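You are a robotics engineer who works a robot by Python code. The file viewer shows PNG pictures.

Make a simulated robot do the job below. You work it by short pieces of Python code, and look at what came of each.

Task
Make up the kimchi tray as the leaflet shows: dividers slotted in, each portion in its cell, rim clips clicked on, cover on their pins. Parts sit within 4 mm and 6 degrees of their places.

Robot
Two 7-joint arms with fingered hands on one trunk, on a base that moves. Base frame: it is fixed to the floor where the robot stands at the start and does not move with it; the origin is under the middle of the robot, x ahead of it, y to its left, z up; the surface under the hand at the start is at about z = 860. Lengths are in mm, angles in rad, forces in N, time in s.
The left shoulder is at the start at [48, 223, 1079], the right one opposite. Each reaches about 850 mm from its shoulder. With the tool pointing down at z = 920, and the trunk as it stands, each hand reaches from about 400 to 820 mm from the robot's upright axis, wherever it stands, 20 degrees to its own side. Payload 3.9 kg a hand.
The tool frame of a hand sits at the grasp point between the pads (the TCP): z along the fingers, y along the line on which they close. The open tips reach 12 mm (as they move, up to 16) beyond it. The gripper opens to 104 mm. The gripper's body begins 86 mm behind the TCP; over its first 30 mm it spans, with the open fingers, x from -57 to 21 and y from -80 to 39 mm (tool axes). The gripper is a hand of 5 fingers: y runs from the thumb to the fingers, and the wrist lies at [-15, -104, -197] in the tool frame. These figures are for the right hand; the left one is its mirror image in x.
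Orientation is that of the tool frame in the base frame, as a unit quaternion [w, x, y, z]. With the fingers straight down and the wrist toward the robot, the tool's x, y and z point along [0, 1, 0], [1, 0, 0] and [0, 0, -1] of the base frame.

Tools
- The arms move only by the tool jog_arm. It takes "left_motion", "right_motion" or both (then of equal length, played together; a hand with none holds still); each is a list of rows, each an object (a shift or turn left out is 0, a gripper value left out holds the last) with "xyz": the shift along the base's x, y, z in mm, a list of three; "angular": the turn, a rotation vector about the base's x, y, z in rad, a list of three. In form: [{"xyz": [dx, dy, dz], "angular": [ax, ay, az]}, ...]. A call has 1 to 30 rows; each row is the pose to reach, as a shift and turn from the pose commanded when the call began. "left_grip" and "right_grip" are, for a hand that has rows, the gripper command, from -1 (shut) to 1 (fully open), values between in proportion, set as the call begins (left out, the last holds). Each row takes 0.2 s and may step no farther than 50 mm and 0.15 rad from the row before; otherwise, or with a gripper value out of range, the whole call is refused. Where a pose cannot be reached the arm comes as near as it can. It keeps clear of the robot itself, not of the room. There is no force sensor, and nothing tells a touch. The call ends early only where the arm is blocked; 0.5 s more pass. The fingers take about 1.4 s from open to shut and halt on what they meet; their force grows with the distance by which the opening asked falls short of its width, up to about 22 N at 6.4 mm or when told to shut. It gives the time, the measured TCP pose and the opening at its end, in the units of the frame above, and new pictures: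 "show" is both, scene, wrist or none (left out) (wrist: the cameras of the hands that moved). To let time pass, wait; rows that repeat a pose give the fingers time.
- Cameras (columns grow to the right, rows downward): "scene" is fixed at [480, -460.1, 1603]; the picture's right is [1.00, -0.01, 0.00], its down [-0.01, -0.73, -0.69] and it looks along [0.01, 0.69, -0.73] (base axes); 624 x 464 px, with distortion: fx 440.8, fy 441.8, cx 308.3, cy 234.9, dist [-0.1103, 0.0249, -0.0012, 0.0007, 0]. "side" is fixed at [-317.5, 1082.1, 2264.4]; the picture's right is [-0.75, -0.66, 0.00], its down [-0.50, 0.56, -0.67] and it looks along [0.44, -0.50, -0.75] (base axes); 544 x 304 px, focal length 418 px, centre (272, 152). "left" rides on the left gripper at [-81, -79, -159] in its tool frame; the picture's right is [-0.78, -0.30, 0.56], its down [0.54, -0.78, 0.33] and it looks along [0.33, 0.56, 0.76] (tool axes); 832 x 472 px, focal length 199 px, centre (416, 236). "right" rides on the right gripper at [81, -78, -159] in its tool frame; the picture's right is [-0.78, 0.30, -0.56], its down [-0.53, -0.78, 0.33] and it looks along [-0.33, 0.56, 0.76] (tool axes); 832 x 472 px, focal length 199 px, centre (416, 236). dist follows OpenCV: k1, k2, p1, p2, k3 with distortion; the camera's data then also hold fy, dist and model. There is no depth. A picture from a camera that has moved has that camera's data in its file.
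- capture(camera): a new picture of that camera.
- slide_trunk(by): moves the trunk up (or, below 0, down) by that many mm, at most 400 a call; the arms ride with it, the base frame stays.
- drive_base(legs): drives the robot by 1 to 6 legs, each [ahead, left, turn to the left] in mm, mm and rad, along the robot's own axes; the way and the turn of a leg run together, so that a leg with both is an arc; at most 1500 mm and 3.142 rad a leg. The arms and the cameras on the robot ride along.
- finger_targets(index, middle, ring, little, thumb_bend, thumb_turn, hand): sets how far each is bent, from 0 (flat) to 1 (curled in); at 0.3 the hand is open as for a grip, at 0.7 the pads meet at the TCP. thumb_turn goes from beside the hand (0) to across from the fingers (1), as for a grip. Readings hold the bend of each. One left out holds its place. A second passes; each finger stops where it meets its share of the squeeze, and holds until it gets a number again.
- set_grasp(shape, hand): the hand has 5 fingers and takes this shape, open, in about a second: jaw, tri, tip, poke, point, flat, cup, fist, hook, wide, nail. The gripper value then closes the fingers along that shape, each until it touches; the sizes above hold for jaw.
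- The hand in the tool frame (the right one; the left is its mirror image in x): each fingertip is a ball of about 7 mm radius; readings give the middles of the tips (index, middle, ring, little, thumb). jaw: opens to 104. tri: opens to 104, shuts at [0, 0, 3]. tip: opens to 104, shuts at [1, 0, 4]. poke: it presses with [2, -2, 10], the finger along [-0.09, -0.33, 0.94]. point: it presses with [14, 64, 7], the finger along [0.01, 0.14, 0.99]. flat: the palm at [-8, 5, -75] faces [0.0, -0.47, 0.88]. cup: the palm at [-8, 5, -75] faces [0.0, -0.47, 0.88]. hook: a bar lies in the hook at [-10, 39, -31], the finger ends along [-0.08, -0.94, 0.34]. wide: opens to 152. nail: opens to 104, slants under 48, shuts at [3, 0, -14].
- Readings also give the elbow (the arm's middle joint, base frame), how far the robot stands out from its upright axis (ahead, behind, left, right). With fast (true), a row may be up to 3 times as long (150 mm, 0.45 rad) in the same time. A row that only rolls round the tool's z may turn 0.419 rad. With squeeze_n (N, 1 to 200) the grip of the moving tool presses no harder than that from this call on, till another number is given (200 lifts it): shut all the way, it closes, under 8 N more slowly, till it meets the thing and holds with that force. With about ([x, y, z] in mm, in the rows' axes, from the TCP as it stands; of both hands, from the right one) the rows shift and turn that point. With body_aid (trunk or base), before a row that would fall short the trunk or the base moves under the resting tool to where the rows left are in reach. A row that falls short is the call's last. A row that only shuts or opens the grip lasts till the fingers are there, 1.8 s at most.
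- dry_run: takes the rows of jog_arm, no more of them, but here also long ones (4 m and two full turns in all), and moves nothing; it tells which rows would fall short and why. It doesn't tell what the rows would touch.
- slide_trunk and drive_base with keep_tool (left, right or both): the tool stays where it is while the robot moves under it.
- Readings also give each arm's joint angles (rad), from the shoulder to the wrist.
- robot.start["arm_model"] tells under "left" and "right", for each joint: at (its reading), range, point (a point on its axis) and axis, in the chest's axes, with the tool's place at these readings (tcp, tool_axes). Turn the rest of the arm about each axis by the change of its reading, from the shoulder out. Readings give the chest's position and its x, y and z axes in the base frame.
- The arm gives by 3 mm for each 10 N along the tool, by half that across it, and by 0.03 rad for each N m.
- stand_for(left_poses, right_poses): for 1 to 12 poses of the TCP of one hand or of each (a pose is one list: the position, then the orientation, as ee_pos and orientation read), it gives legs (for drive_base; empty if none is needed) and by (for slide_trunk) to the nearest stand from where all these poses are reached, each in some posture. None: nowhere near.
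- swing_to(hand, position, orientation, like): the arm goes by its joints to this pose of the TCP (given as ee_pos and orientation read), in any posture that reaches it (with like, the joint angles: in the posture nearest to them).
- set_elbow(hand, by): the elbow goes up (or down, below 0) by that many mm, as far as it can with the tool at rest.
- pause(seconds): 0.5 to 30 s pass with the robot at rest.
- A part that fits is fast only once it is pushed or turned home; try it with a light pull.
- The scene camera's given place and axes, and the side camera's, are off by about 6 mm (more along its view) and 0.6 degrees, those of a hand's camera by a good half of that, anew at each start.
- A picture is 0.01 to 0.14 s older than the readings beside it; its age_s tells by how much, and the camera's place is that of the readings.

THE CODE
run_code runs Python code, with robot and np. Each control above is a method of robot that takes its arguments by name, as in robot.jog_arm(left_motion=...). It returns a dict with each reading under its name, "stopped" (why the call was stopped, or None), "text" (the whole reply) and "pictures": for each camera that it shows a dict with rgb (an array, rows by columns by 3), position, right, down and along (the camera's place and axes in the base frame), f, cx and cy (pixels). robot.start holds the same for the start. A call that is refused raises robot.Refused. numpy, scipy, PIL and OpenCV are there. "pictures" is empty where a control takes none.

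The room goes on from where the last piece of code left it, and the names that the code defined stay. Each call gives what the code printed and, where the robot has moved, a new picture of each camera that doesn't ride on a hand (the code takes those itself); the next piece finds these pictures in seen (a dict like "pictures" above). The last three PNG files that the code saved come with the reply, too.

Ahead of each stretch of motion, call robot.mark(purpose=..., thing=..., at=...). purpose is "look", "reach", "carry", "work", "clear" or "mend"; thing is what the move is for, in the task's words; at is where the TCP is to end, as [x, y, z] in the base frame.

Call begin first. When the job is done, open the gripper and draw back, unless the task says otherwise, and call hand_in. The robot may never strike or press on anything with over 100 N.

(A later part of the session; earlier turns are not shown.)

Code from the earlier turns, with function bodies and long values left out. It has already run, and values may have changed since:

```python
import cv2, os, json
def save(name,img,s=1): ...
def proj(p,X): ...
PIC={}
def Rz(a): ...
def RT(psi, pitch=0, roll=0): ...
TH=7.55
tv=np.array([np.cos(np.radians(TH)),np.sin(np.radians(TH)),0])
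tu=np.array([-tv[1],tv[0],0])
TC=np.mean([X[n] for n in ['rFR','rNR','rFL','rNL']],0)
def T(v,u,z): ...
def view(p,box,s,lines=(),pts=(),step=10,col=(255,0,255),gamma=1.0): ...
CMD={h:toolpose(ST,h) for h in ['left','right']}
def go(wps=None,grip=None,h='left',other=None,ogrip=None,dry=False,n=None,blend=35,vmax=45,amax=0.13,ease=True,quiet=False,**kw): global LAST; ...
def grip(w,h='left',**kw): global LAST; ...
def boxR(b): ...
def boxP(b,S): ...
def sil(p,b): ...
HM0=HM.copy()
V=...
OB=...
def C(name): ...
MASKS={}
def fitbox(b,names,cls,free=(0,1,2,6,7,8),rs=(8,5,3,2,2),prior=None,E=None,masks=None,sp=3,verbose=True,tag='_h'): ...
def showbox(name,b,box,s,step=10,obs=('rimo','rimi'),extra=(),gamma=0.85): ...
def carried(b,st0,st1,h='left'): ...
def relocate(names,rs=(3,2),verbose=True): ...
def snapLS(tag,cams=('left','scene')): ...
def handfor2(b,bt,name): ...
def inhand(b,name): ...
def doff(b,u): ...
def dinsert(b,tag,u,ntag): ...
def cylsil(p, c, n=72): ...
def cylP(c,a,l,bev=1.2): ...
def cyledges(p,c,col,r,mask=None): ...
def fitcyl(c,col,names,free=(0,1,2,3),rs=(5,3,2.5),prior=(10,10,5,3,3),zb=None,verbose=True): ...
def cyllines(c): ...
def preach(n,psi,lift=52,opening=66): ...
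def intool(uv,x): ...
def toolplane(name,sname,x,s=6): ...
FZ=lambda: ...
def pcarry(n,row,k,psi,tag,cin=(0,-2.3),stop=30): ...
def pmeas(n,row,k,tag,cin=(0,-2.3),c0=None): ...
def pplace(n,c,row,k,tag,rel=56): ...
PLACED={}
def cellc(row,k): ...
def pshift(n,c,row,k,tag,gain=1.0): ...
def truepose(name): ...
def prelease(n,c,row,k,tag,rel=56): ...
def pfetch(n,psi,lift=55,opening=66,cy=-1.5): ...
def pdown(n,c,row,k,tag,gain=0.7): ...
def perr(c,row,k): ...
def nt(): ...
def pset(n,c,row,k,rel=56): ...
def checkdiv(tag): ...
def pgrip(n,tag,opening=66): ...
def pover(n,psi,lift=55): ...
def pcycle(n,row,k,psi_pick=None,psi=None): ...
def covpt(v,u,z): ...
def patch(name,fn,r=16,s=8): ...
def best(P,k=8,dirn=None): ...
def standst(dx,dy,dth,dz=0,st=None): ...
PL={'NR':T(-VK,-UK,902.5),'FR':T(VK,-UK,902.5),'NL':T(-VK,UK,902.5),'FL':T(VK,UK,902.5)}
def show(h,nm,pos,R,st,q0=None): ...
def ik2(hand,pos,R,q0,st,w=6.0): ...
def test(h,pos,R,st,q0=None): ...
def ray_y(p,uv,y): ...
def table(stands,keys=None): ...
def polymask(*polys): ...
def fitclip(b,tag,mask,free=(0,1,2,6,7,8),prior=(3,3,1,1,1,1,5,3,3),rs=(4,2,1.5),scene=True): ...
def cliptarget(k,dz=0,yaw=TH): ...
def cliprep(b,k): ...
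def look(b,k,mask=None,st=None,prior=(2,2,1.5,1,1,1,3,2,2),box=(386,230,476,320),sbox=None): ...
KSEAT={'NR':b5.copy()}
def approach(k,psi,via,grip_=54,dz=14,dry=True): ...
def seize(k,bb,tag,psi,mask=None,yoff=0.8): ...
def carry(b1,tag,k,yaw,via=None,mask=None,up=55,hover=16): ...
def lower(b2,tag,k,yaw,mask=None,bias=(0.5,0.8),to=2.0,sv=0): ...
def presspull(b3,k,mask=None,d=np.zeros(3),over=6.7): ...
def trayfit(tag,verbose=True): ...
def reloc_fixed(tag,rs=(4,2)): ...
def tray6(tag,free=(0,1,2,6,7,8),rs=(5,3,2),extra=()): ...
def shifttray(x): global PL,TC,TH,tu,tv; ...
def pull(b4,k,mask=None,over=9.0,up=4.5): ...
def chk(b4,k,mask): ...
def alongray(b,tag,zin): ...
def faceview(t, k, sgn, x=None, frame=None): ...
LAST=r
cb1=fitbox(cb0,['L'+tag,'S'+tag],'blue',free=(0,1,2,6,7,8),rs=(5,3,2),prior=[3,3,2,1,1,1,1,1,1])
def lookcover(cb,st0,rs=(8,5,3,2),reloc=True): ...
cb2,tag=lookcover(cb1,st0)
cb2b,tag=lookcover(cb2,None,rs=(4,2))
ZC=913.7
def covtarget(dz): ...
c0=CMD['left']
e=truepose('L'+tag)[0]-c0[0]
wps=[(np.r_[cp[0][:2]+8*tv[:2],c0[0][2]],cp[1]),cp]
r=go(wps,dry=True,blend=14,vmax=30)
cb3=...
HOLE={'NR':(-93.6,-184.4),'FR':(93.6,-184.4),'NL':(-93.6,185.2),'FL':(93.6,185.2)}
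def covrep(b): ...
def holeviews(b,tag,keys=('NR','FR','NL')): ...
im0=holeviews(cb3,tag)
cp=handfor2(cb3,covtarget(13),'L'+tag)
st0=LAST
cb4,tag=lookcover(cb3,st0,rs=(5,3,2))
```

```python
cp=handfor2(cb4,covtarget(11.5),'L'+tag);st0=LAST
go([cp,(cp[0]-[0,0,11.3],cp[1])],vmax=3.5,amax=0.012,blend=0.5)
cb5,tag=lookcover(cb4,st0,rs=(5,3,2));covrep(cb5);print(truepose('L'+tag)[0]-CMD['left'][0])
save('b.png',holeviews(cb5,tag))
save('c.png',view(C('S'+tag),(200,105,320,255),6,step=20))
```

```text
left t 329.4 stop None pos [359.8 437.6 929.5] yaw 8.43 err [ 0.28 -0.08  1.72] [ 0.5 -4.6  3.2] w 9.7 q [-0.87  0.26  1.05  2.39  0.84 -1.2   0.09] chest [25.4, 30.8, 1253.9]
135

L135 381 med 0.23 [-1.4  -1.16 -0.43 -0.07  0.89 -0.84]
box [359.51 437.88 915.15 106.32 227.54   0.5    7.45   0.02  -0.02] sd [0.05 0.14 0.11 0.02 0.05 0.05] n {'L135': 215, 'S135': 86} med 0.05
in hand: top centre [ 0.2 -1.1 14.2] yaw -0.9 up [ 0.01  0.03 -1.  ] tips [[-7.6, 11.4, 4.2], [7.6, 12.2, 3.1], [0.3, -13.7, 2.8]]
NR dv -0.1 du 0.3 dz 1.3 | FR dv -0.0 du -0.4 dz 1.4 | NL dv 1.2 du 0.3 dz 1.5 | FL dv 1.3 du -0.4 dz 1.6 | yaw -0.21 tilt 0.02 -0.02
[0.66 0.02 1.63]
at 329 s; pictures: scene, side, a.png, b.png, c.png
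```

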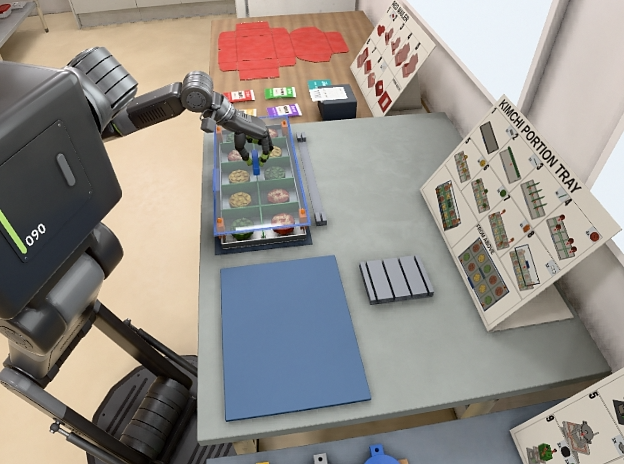

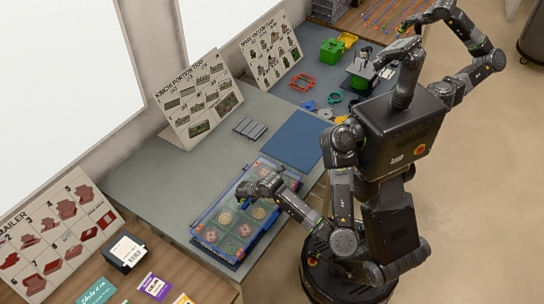

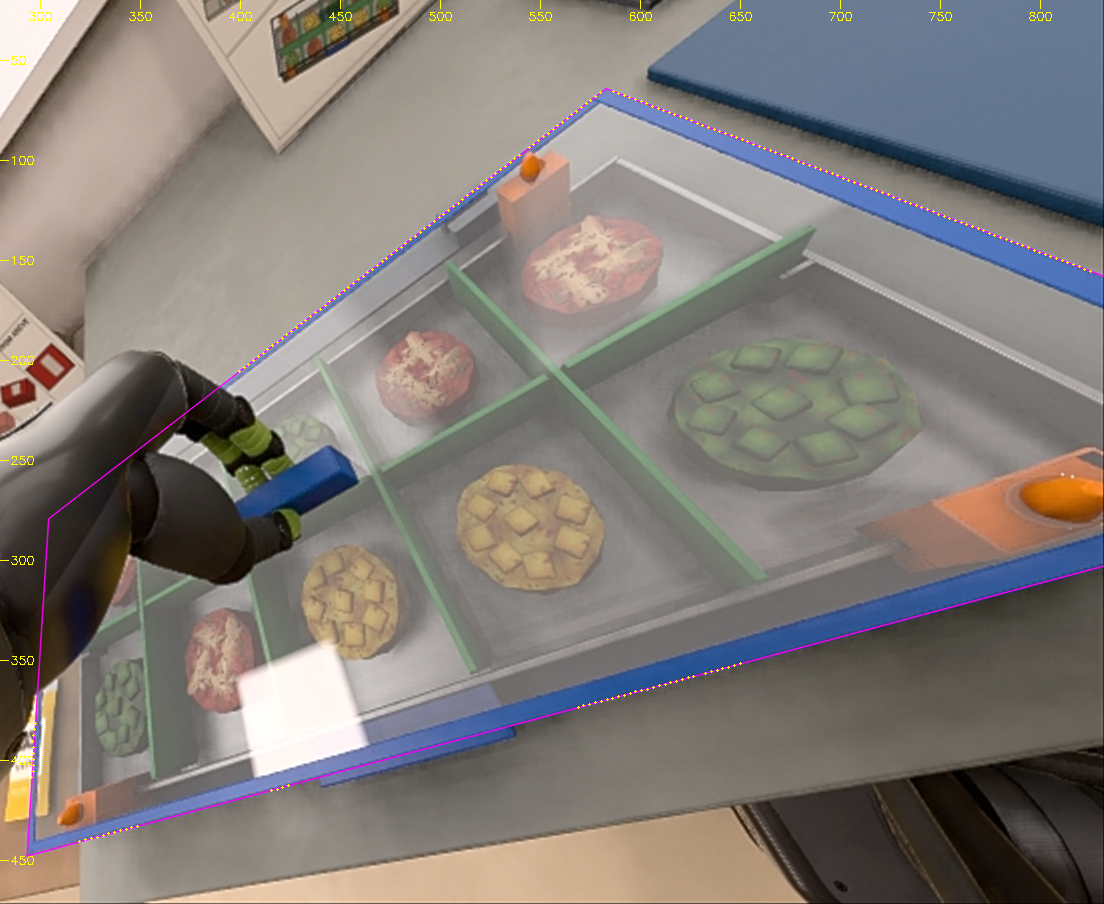

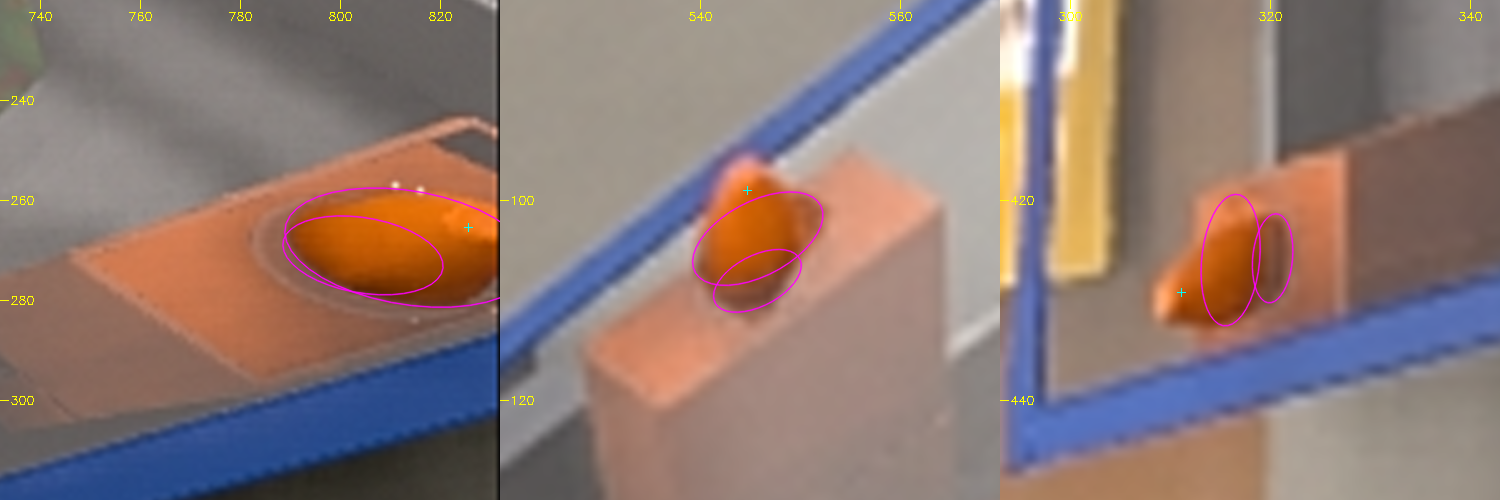

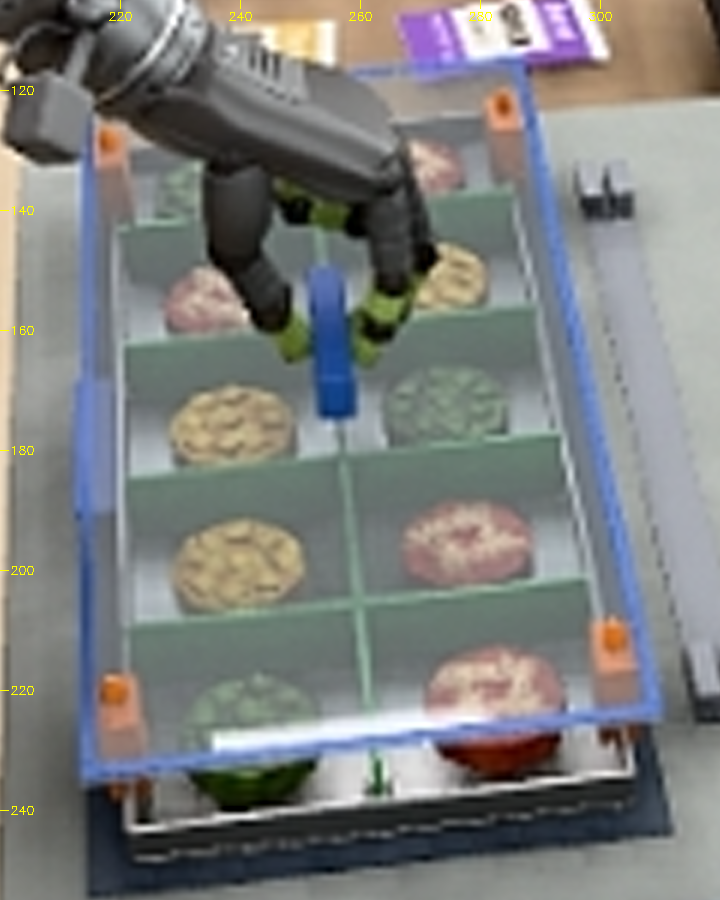

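```python
c0=CMD['left'];R=Rz(np.radians(0.15))@c0[1];p=c0[0]-0.6*tv
robot.mark(purpose='work',thing='cover',at=[float(v) for v in p-[0,0,0.5]])
go([(p-[0,0,5.0],R)],vmax=2.5)
cb6,tag=lookcover(cb5,None,rs=(4,2));covrep(cb6);print(truepose('L'+tag)[0]-CMD['left'][0])
save('b.png',holeviews(cb6,tag))
```

```text
left t 330.4 stop None pos [361.3 439.  929.9] yaw 8.43 err [2.37 1.4  7.12] [ 2.  -5.9  0.5] w 10.2 q [-0.87  0.26  1.04  2.39  0.83 -1.19  0.08] chest [25.0, 30.0, 1254.8]
136

L136 394 med 0.19 [ 0.67  0.28  0.04  0.04 -1.45 -0.35]
box [359.59 437.61 915.01 106.32 227.54   0.5    7.45   0.06   0.  ] sd [0.05 0.14 0.11 0.02 0.05 0.05] n {'L136': 212, 'S136': 86} med 0.05
in hand: top centre [ 0.4 -1.2 13.4] yaw -0.9 up [ 0.01  0.04 -1.  ] tips [[-7.6, 11.4, 4.2], [7.6, 12.2, 3.1], [0.3, -13.7, 2.8]]
NR dv -0.1 du 0.1 dz 1.1 | FR dv -0.0 du -0.7 dz 1.1 | NL dv 1.3 du 0.1 dz 1.5 | FL dv 1.4 du -0.7 dz 1.5 | yaw -0.22 tilt 0.06 0.00
[ 1.47 -0.38  5.64]
at 330 s; pictures: scene, side, a.png, b.png
```

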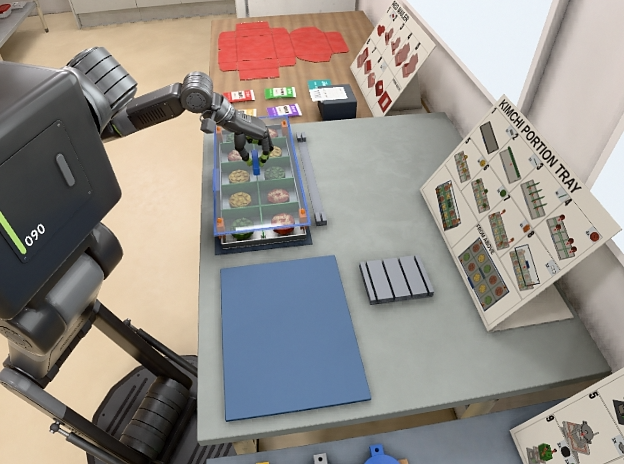

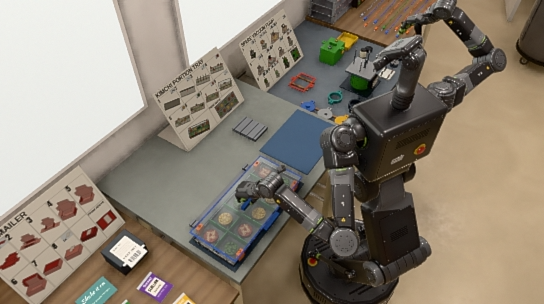

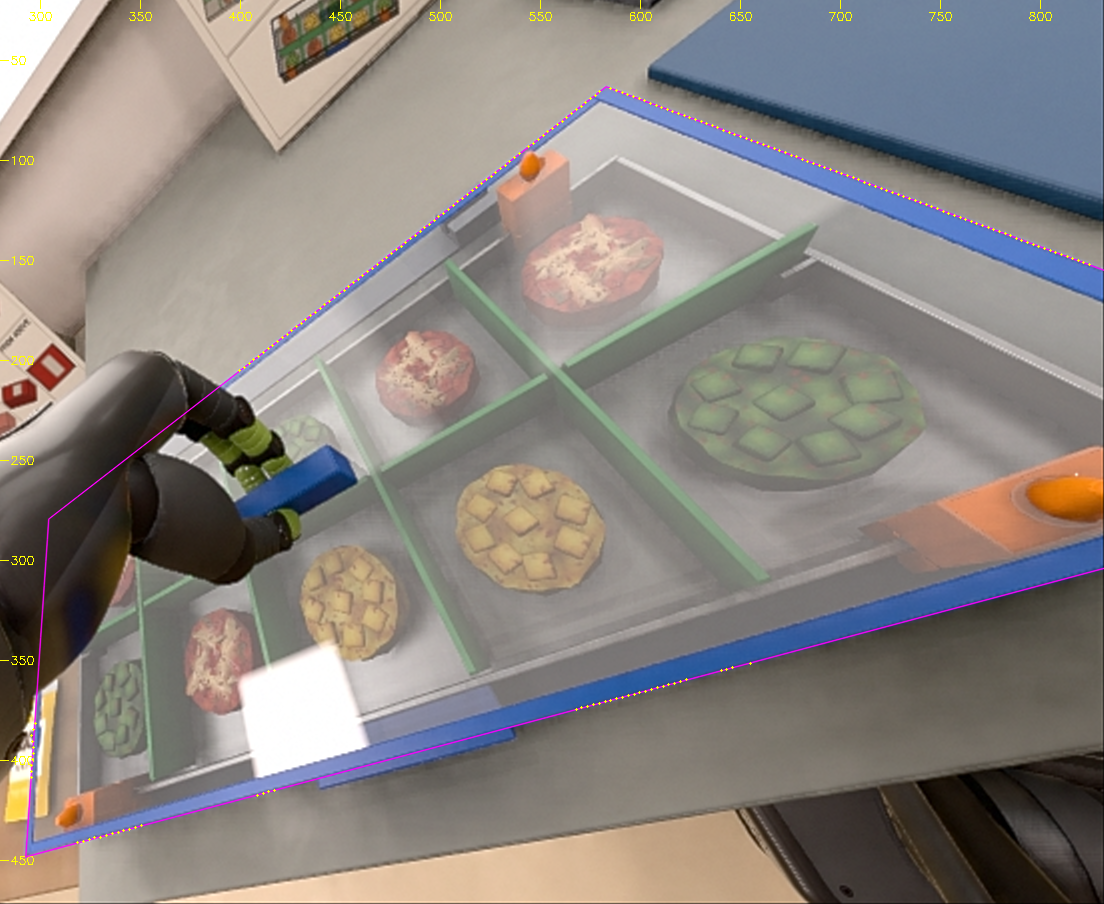

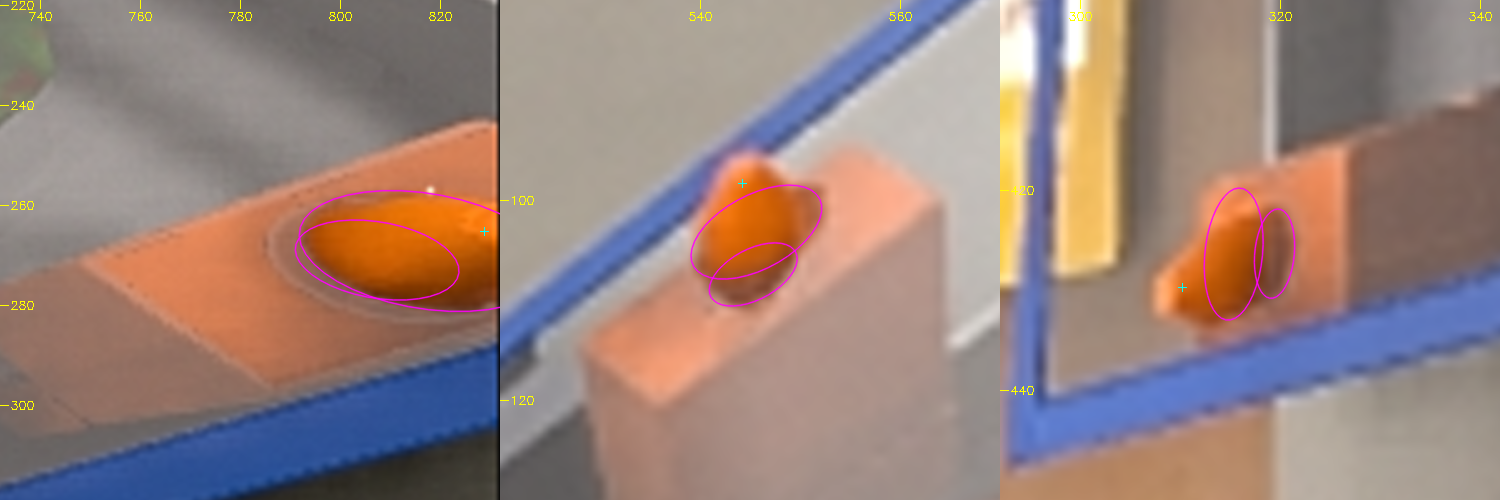

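```python
c0=CMD['left']
end=np.array([400.,530.,1070.])
robot.mark(purpose='clear',thing='cover',at=[float(v) for v in end])
go([(c0[0]+[0,0,5.0],c0[1])],vmax=6)
grip(40,squeeze_n=200)
c0=CMD['left']
wps=[(c0[0]+[0,0,45],c0[1]),(end,RT(5))]
r=go(wps,dry=True,blend=20)
if 'every row is in reach' in r['text']:
    go(wps,blend=20,grip=104)
    tag=nt();snapLS(tag,('left','scene','side'));MASKS['L'+tag]=HM0;print(tag)
    relocate(['L'+tag],(4,2))
    cb7=fitbox(cb6,['L'+tag,'S'+tag],'blue',free=(0,1,2,6,7,8),rs=(4,2),prior=[5,5,5,1,1,1,3,3,3]);covrep(cb7)
    x=tray6(tag,(0,1,6))
    save('a.png',PIC['L'+tag][1]['rgb'],1.5 if False else 1)
    save('b.png',view(C('S'+tag),(200,105,320,255),6,step=20))
```

```text
left t 330.8 stop None pos [361.6 437.9 928.6] yaw 8.43 err [2.67 0.3  0.82] [-1.2 -0.5  0.5] w 10.1 q [-0.87  0.26  1.05  2.39  0.83 -1.2   0.09] chest [26.2, 31.0, 1253.9]
left t 332.7 stop None pos [361.5 436.7 928.3] yaw 8.43 err [ 2.57 -0.9   0.52] [-1.2 -0.5  0.5] w 38.1 q [-0.87  0.26  1.04  2.39  0.83 -1.19  0.09] chest [26.0, 30.6, 1254.0]
tips [[-8.8, 26.9, 4.6], [9.0, 27.0, 4.7], [24.5, -7.1, -55.5], [35.6, -7.7, -61.9], [-0.2, -27.4, 2.0]]
6 rows: every row is in reach
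left fingertips at the last pose, as now bent (base frame): [[429.0, 523.0, 1066.0], [427.0, 541.0, 1067.0], [392.0, 554.0, 1127.0], [390.0, 565.0, 1132.0], [373.0, 528.0, 1068.0]]
left t 334.4 stop None pos [ 402.1  530.4 1071.7] yaw 5.35 err [2.1 0.4 1.7] [-4.1 -4.4  6.1] w 96.9 q [-0.8   0.69  1.52  2.11  1.24 -1.59  0.01] chest [26.4, 31.9, 1253.5]
137

L137 353 med 0.13 [ 0.19 -0.46 -0.61 -0.23 -0.25  0.21]
box [359.4  437.78 915.46 106.32 227.54   0.5    7.43   0.07   0.18] sd [0.08 0.17 0.16 0.02 0.06 0.12] n {'L137': 248, 'S137': 86} med 0.06
NR dv -0.3 du 0.3 dz 1.8 | FR dv -0.2 du -0.5 dz 1.2 | NL dv 1.2 du 0.3 dz 2.3 | FL dv 1.3 du -0.5 dz 1.7 | yaw -0.23 tilt 0.07 0.18
137 tray dv 0.00 du 0.10 dz 0.00 yaw 0.002 tilt 0.000 0.000 sd [0.04 0.06 0.02] med 0.16
at 336 s; pictures: scene, side, a.png, b.png
```

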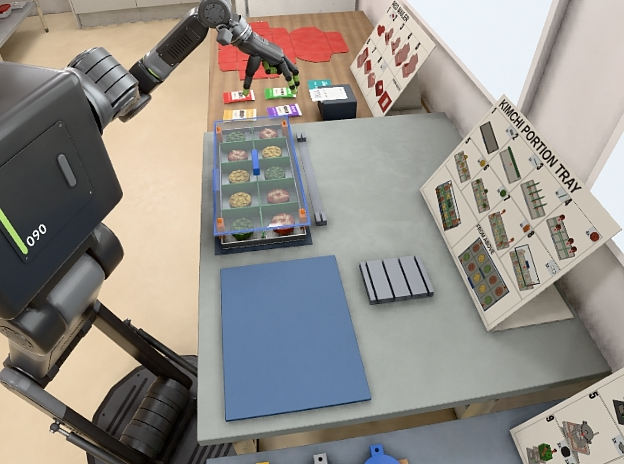

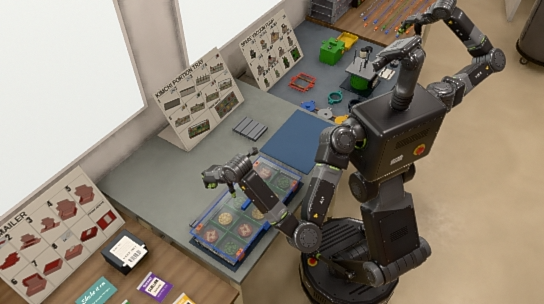

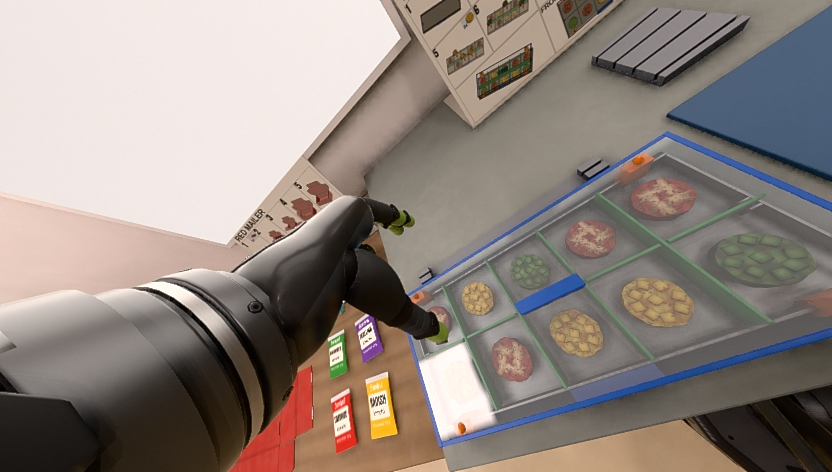

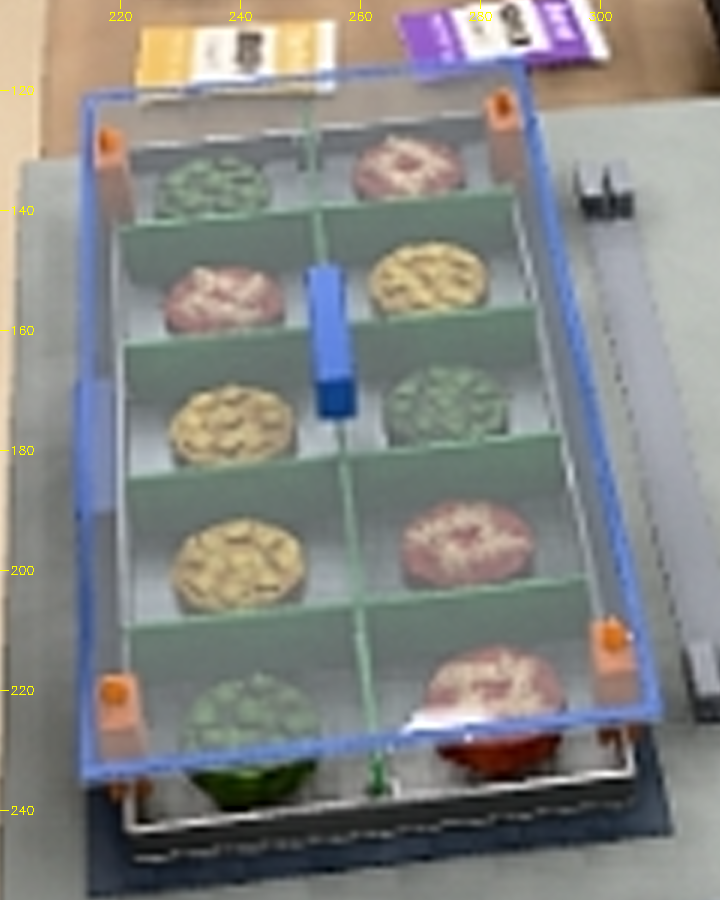

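```python
a=PIC['scene0'][1]['rgb'];b=PIC['S137'][1]['rgb']
save('a.png',np.hstack([a,b]))
d=np.abs(cv2.GaussianBlur(a,(3,3),0).astype(int)-cv2.GaussianBlur(b,(3,3),0).astype(int)).max(2)
save('b.png',np.clip(d*3,0,255).astype(np.uint8)[...,None].repeat(3,2),2)
p=C('L137');L=[]
for o in ['lt','x1','x2','x3','x4','cNR','cFR','cFL','cNL']:
    bx=OB[o][0](V);L+=[boxP(bx,[s,e]) for s,e in sil(p,bx)]
an=np.linspace(0,2*np.pi,40)
for k,(c,row,kk) in PLACED.items(): L.append(T(row*46.8,kk*89.8,888)+26*np.stack([np.cos(an),np.sin(an),0*an],1))
save('c.png',view(p,(400,120,832,460),3,lines=L,step=50))
```

```text
at 336 s; pictures: a.png, b.png, c.png
```

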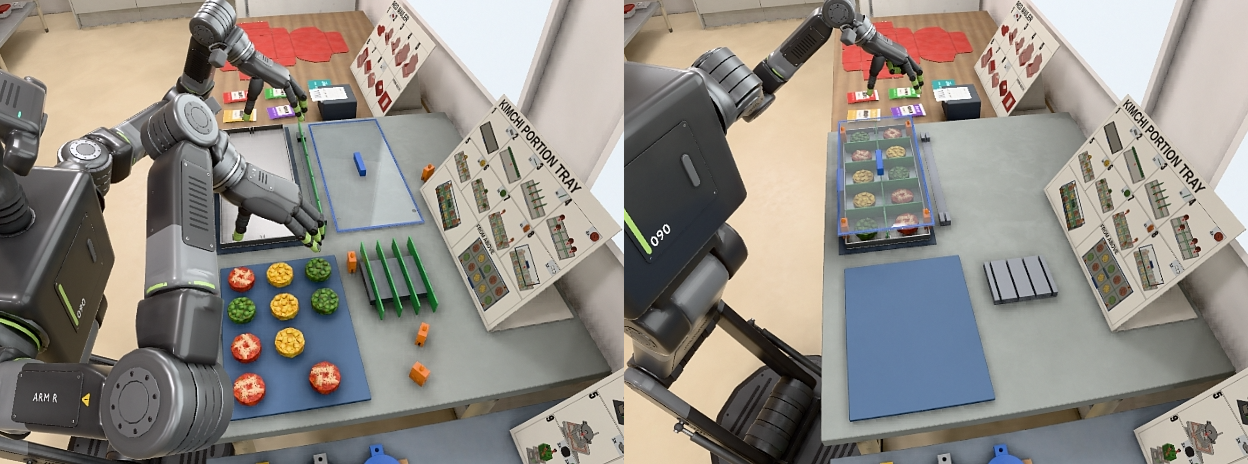

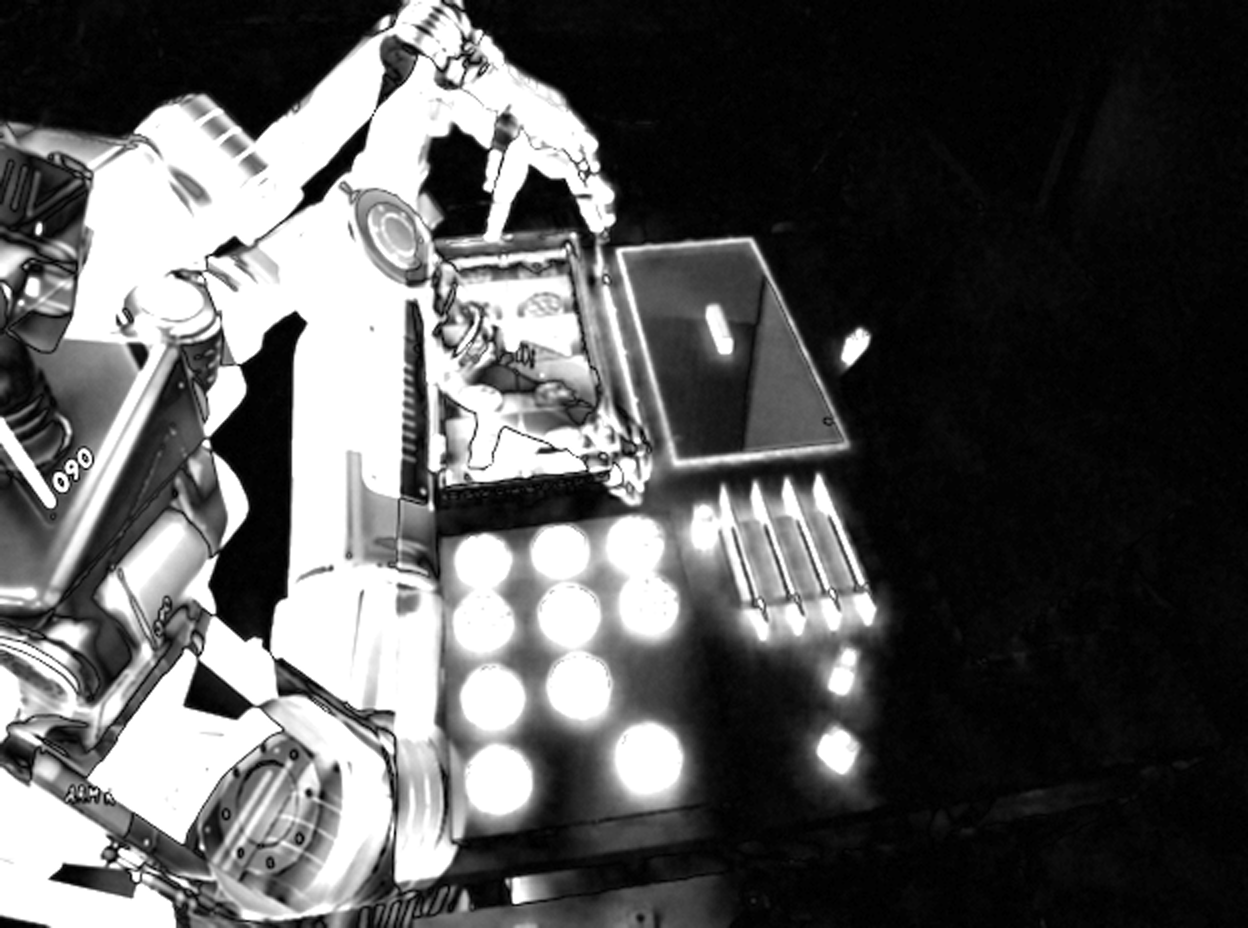

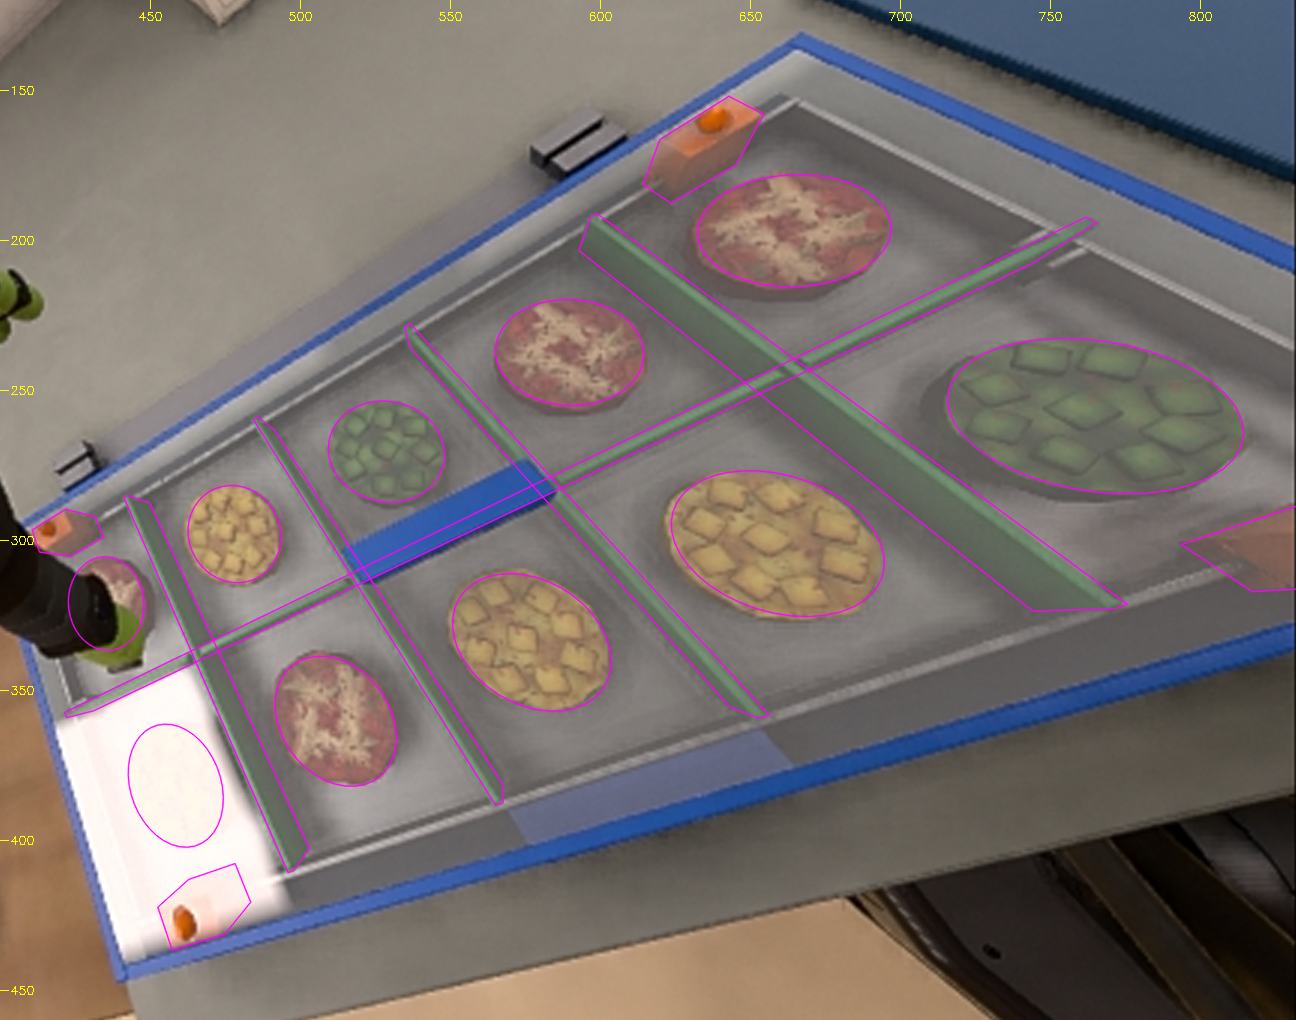

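Request:
hand_in()

```text
Handed in.
```

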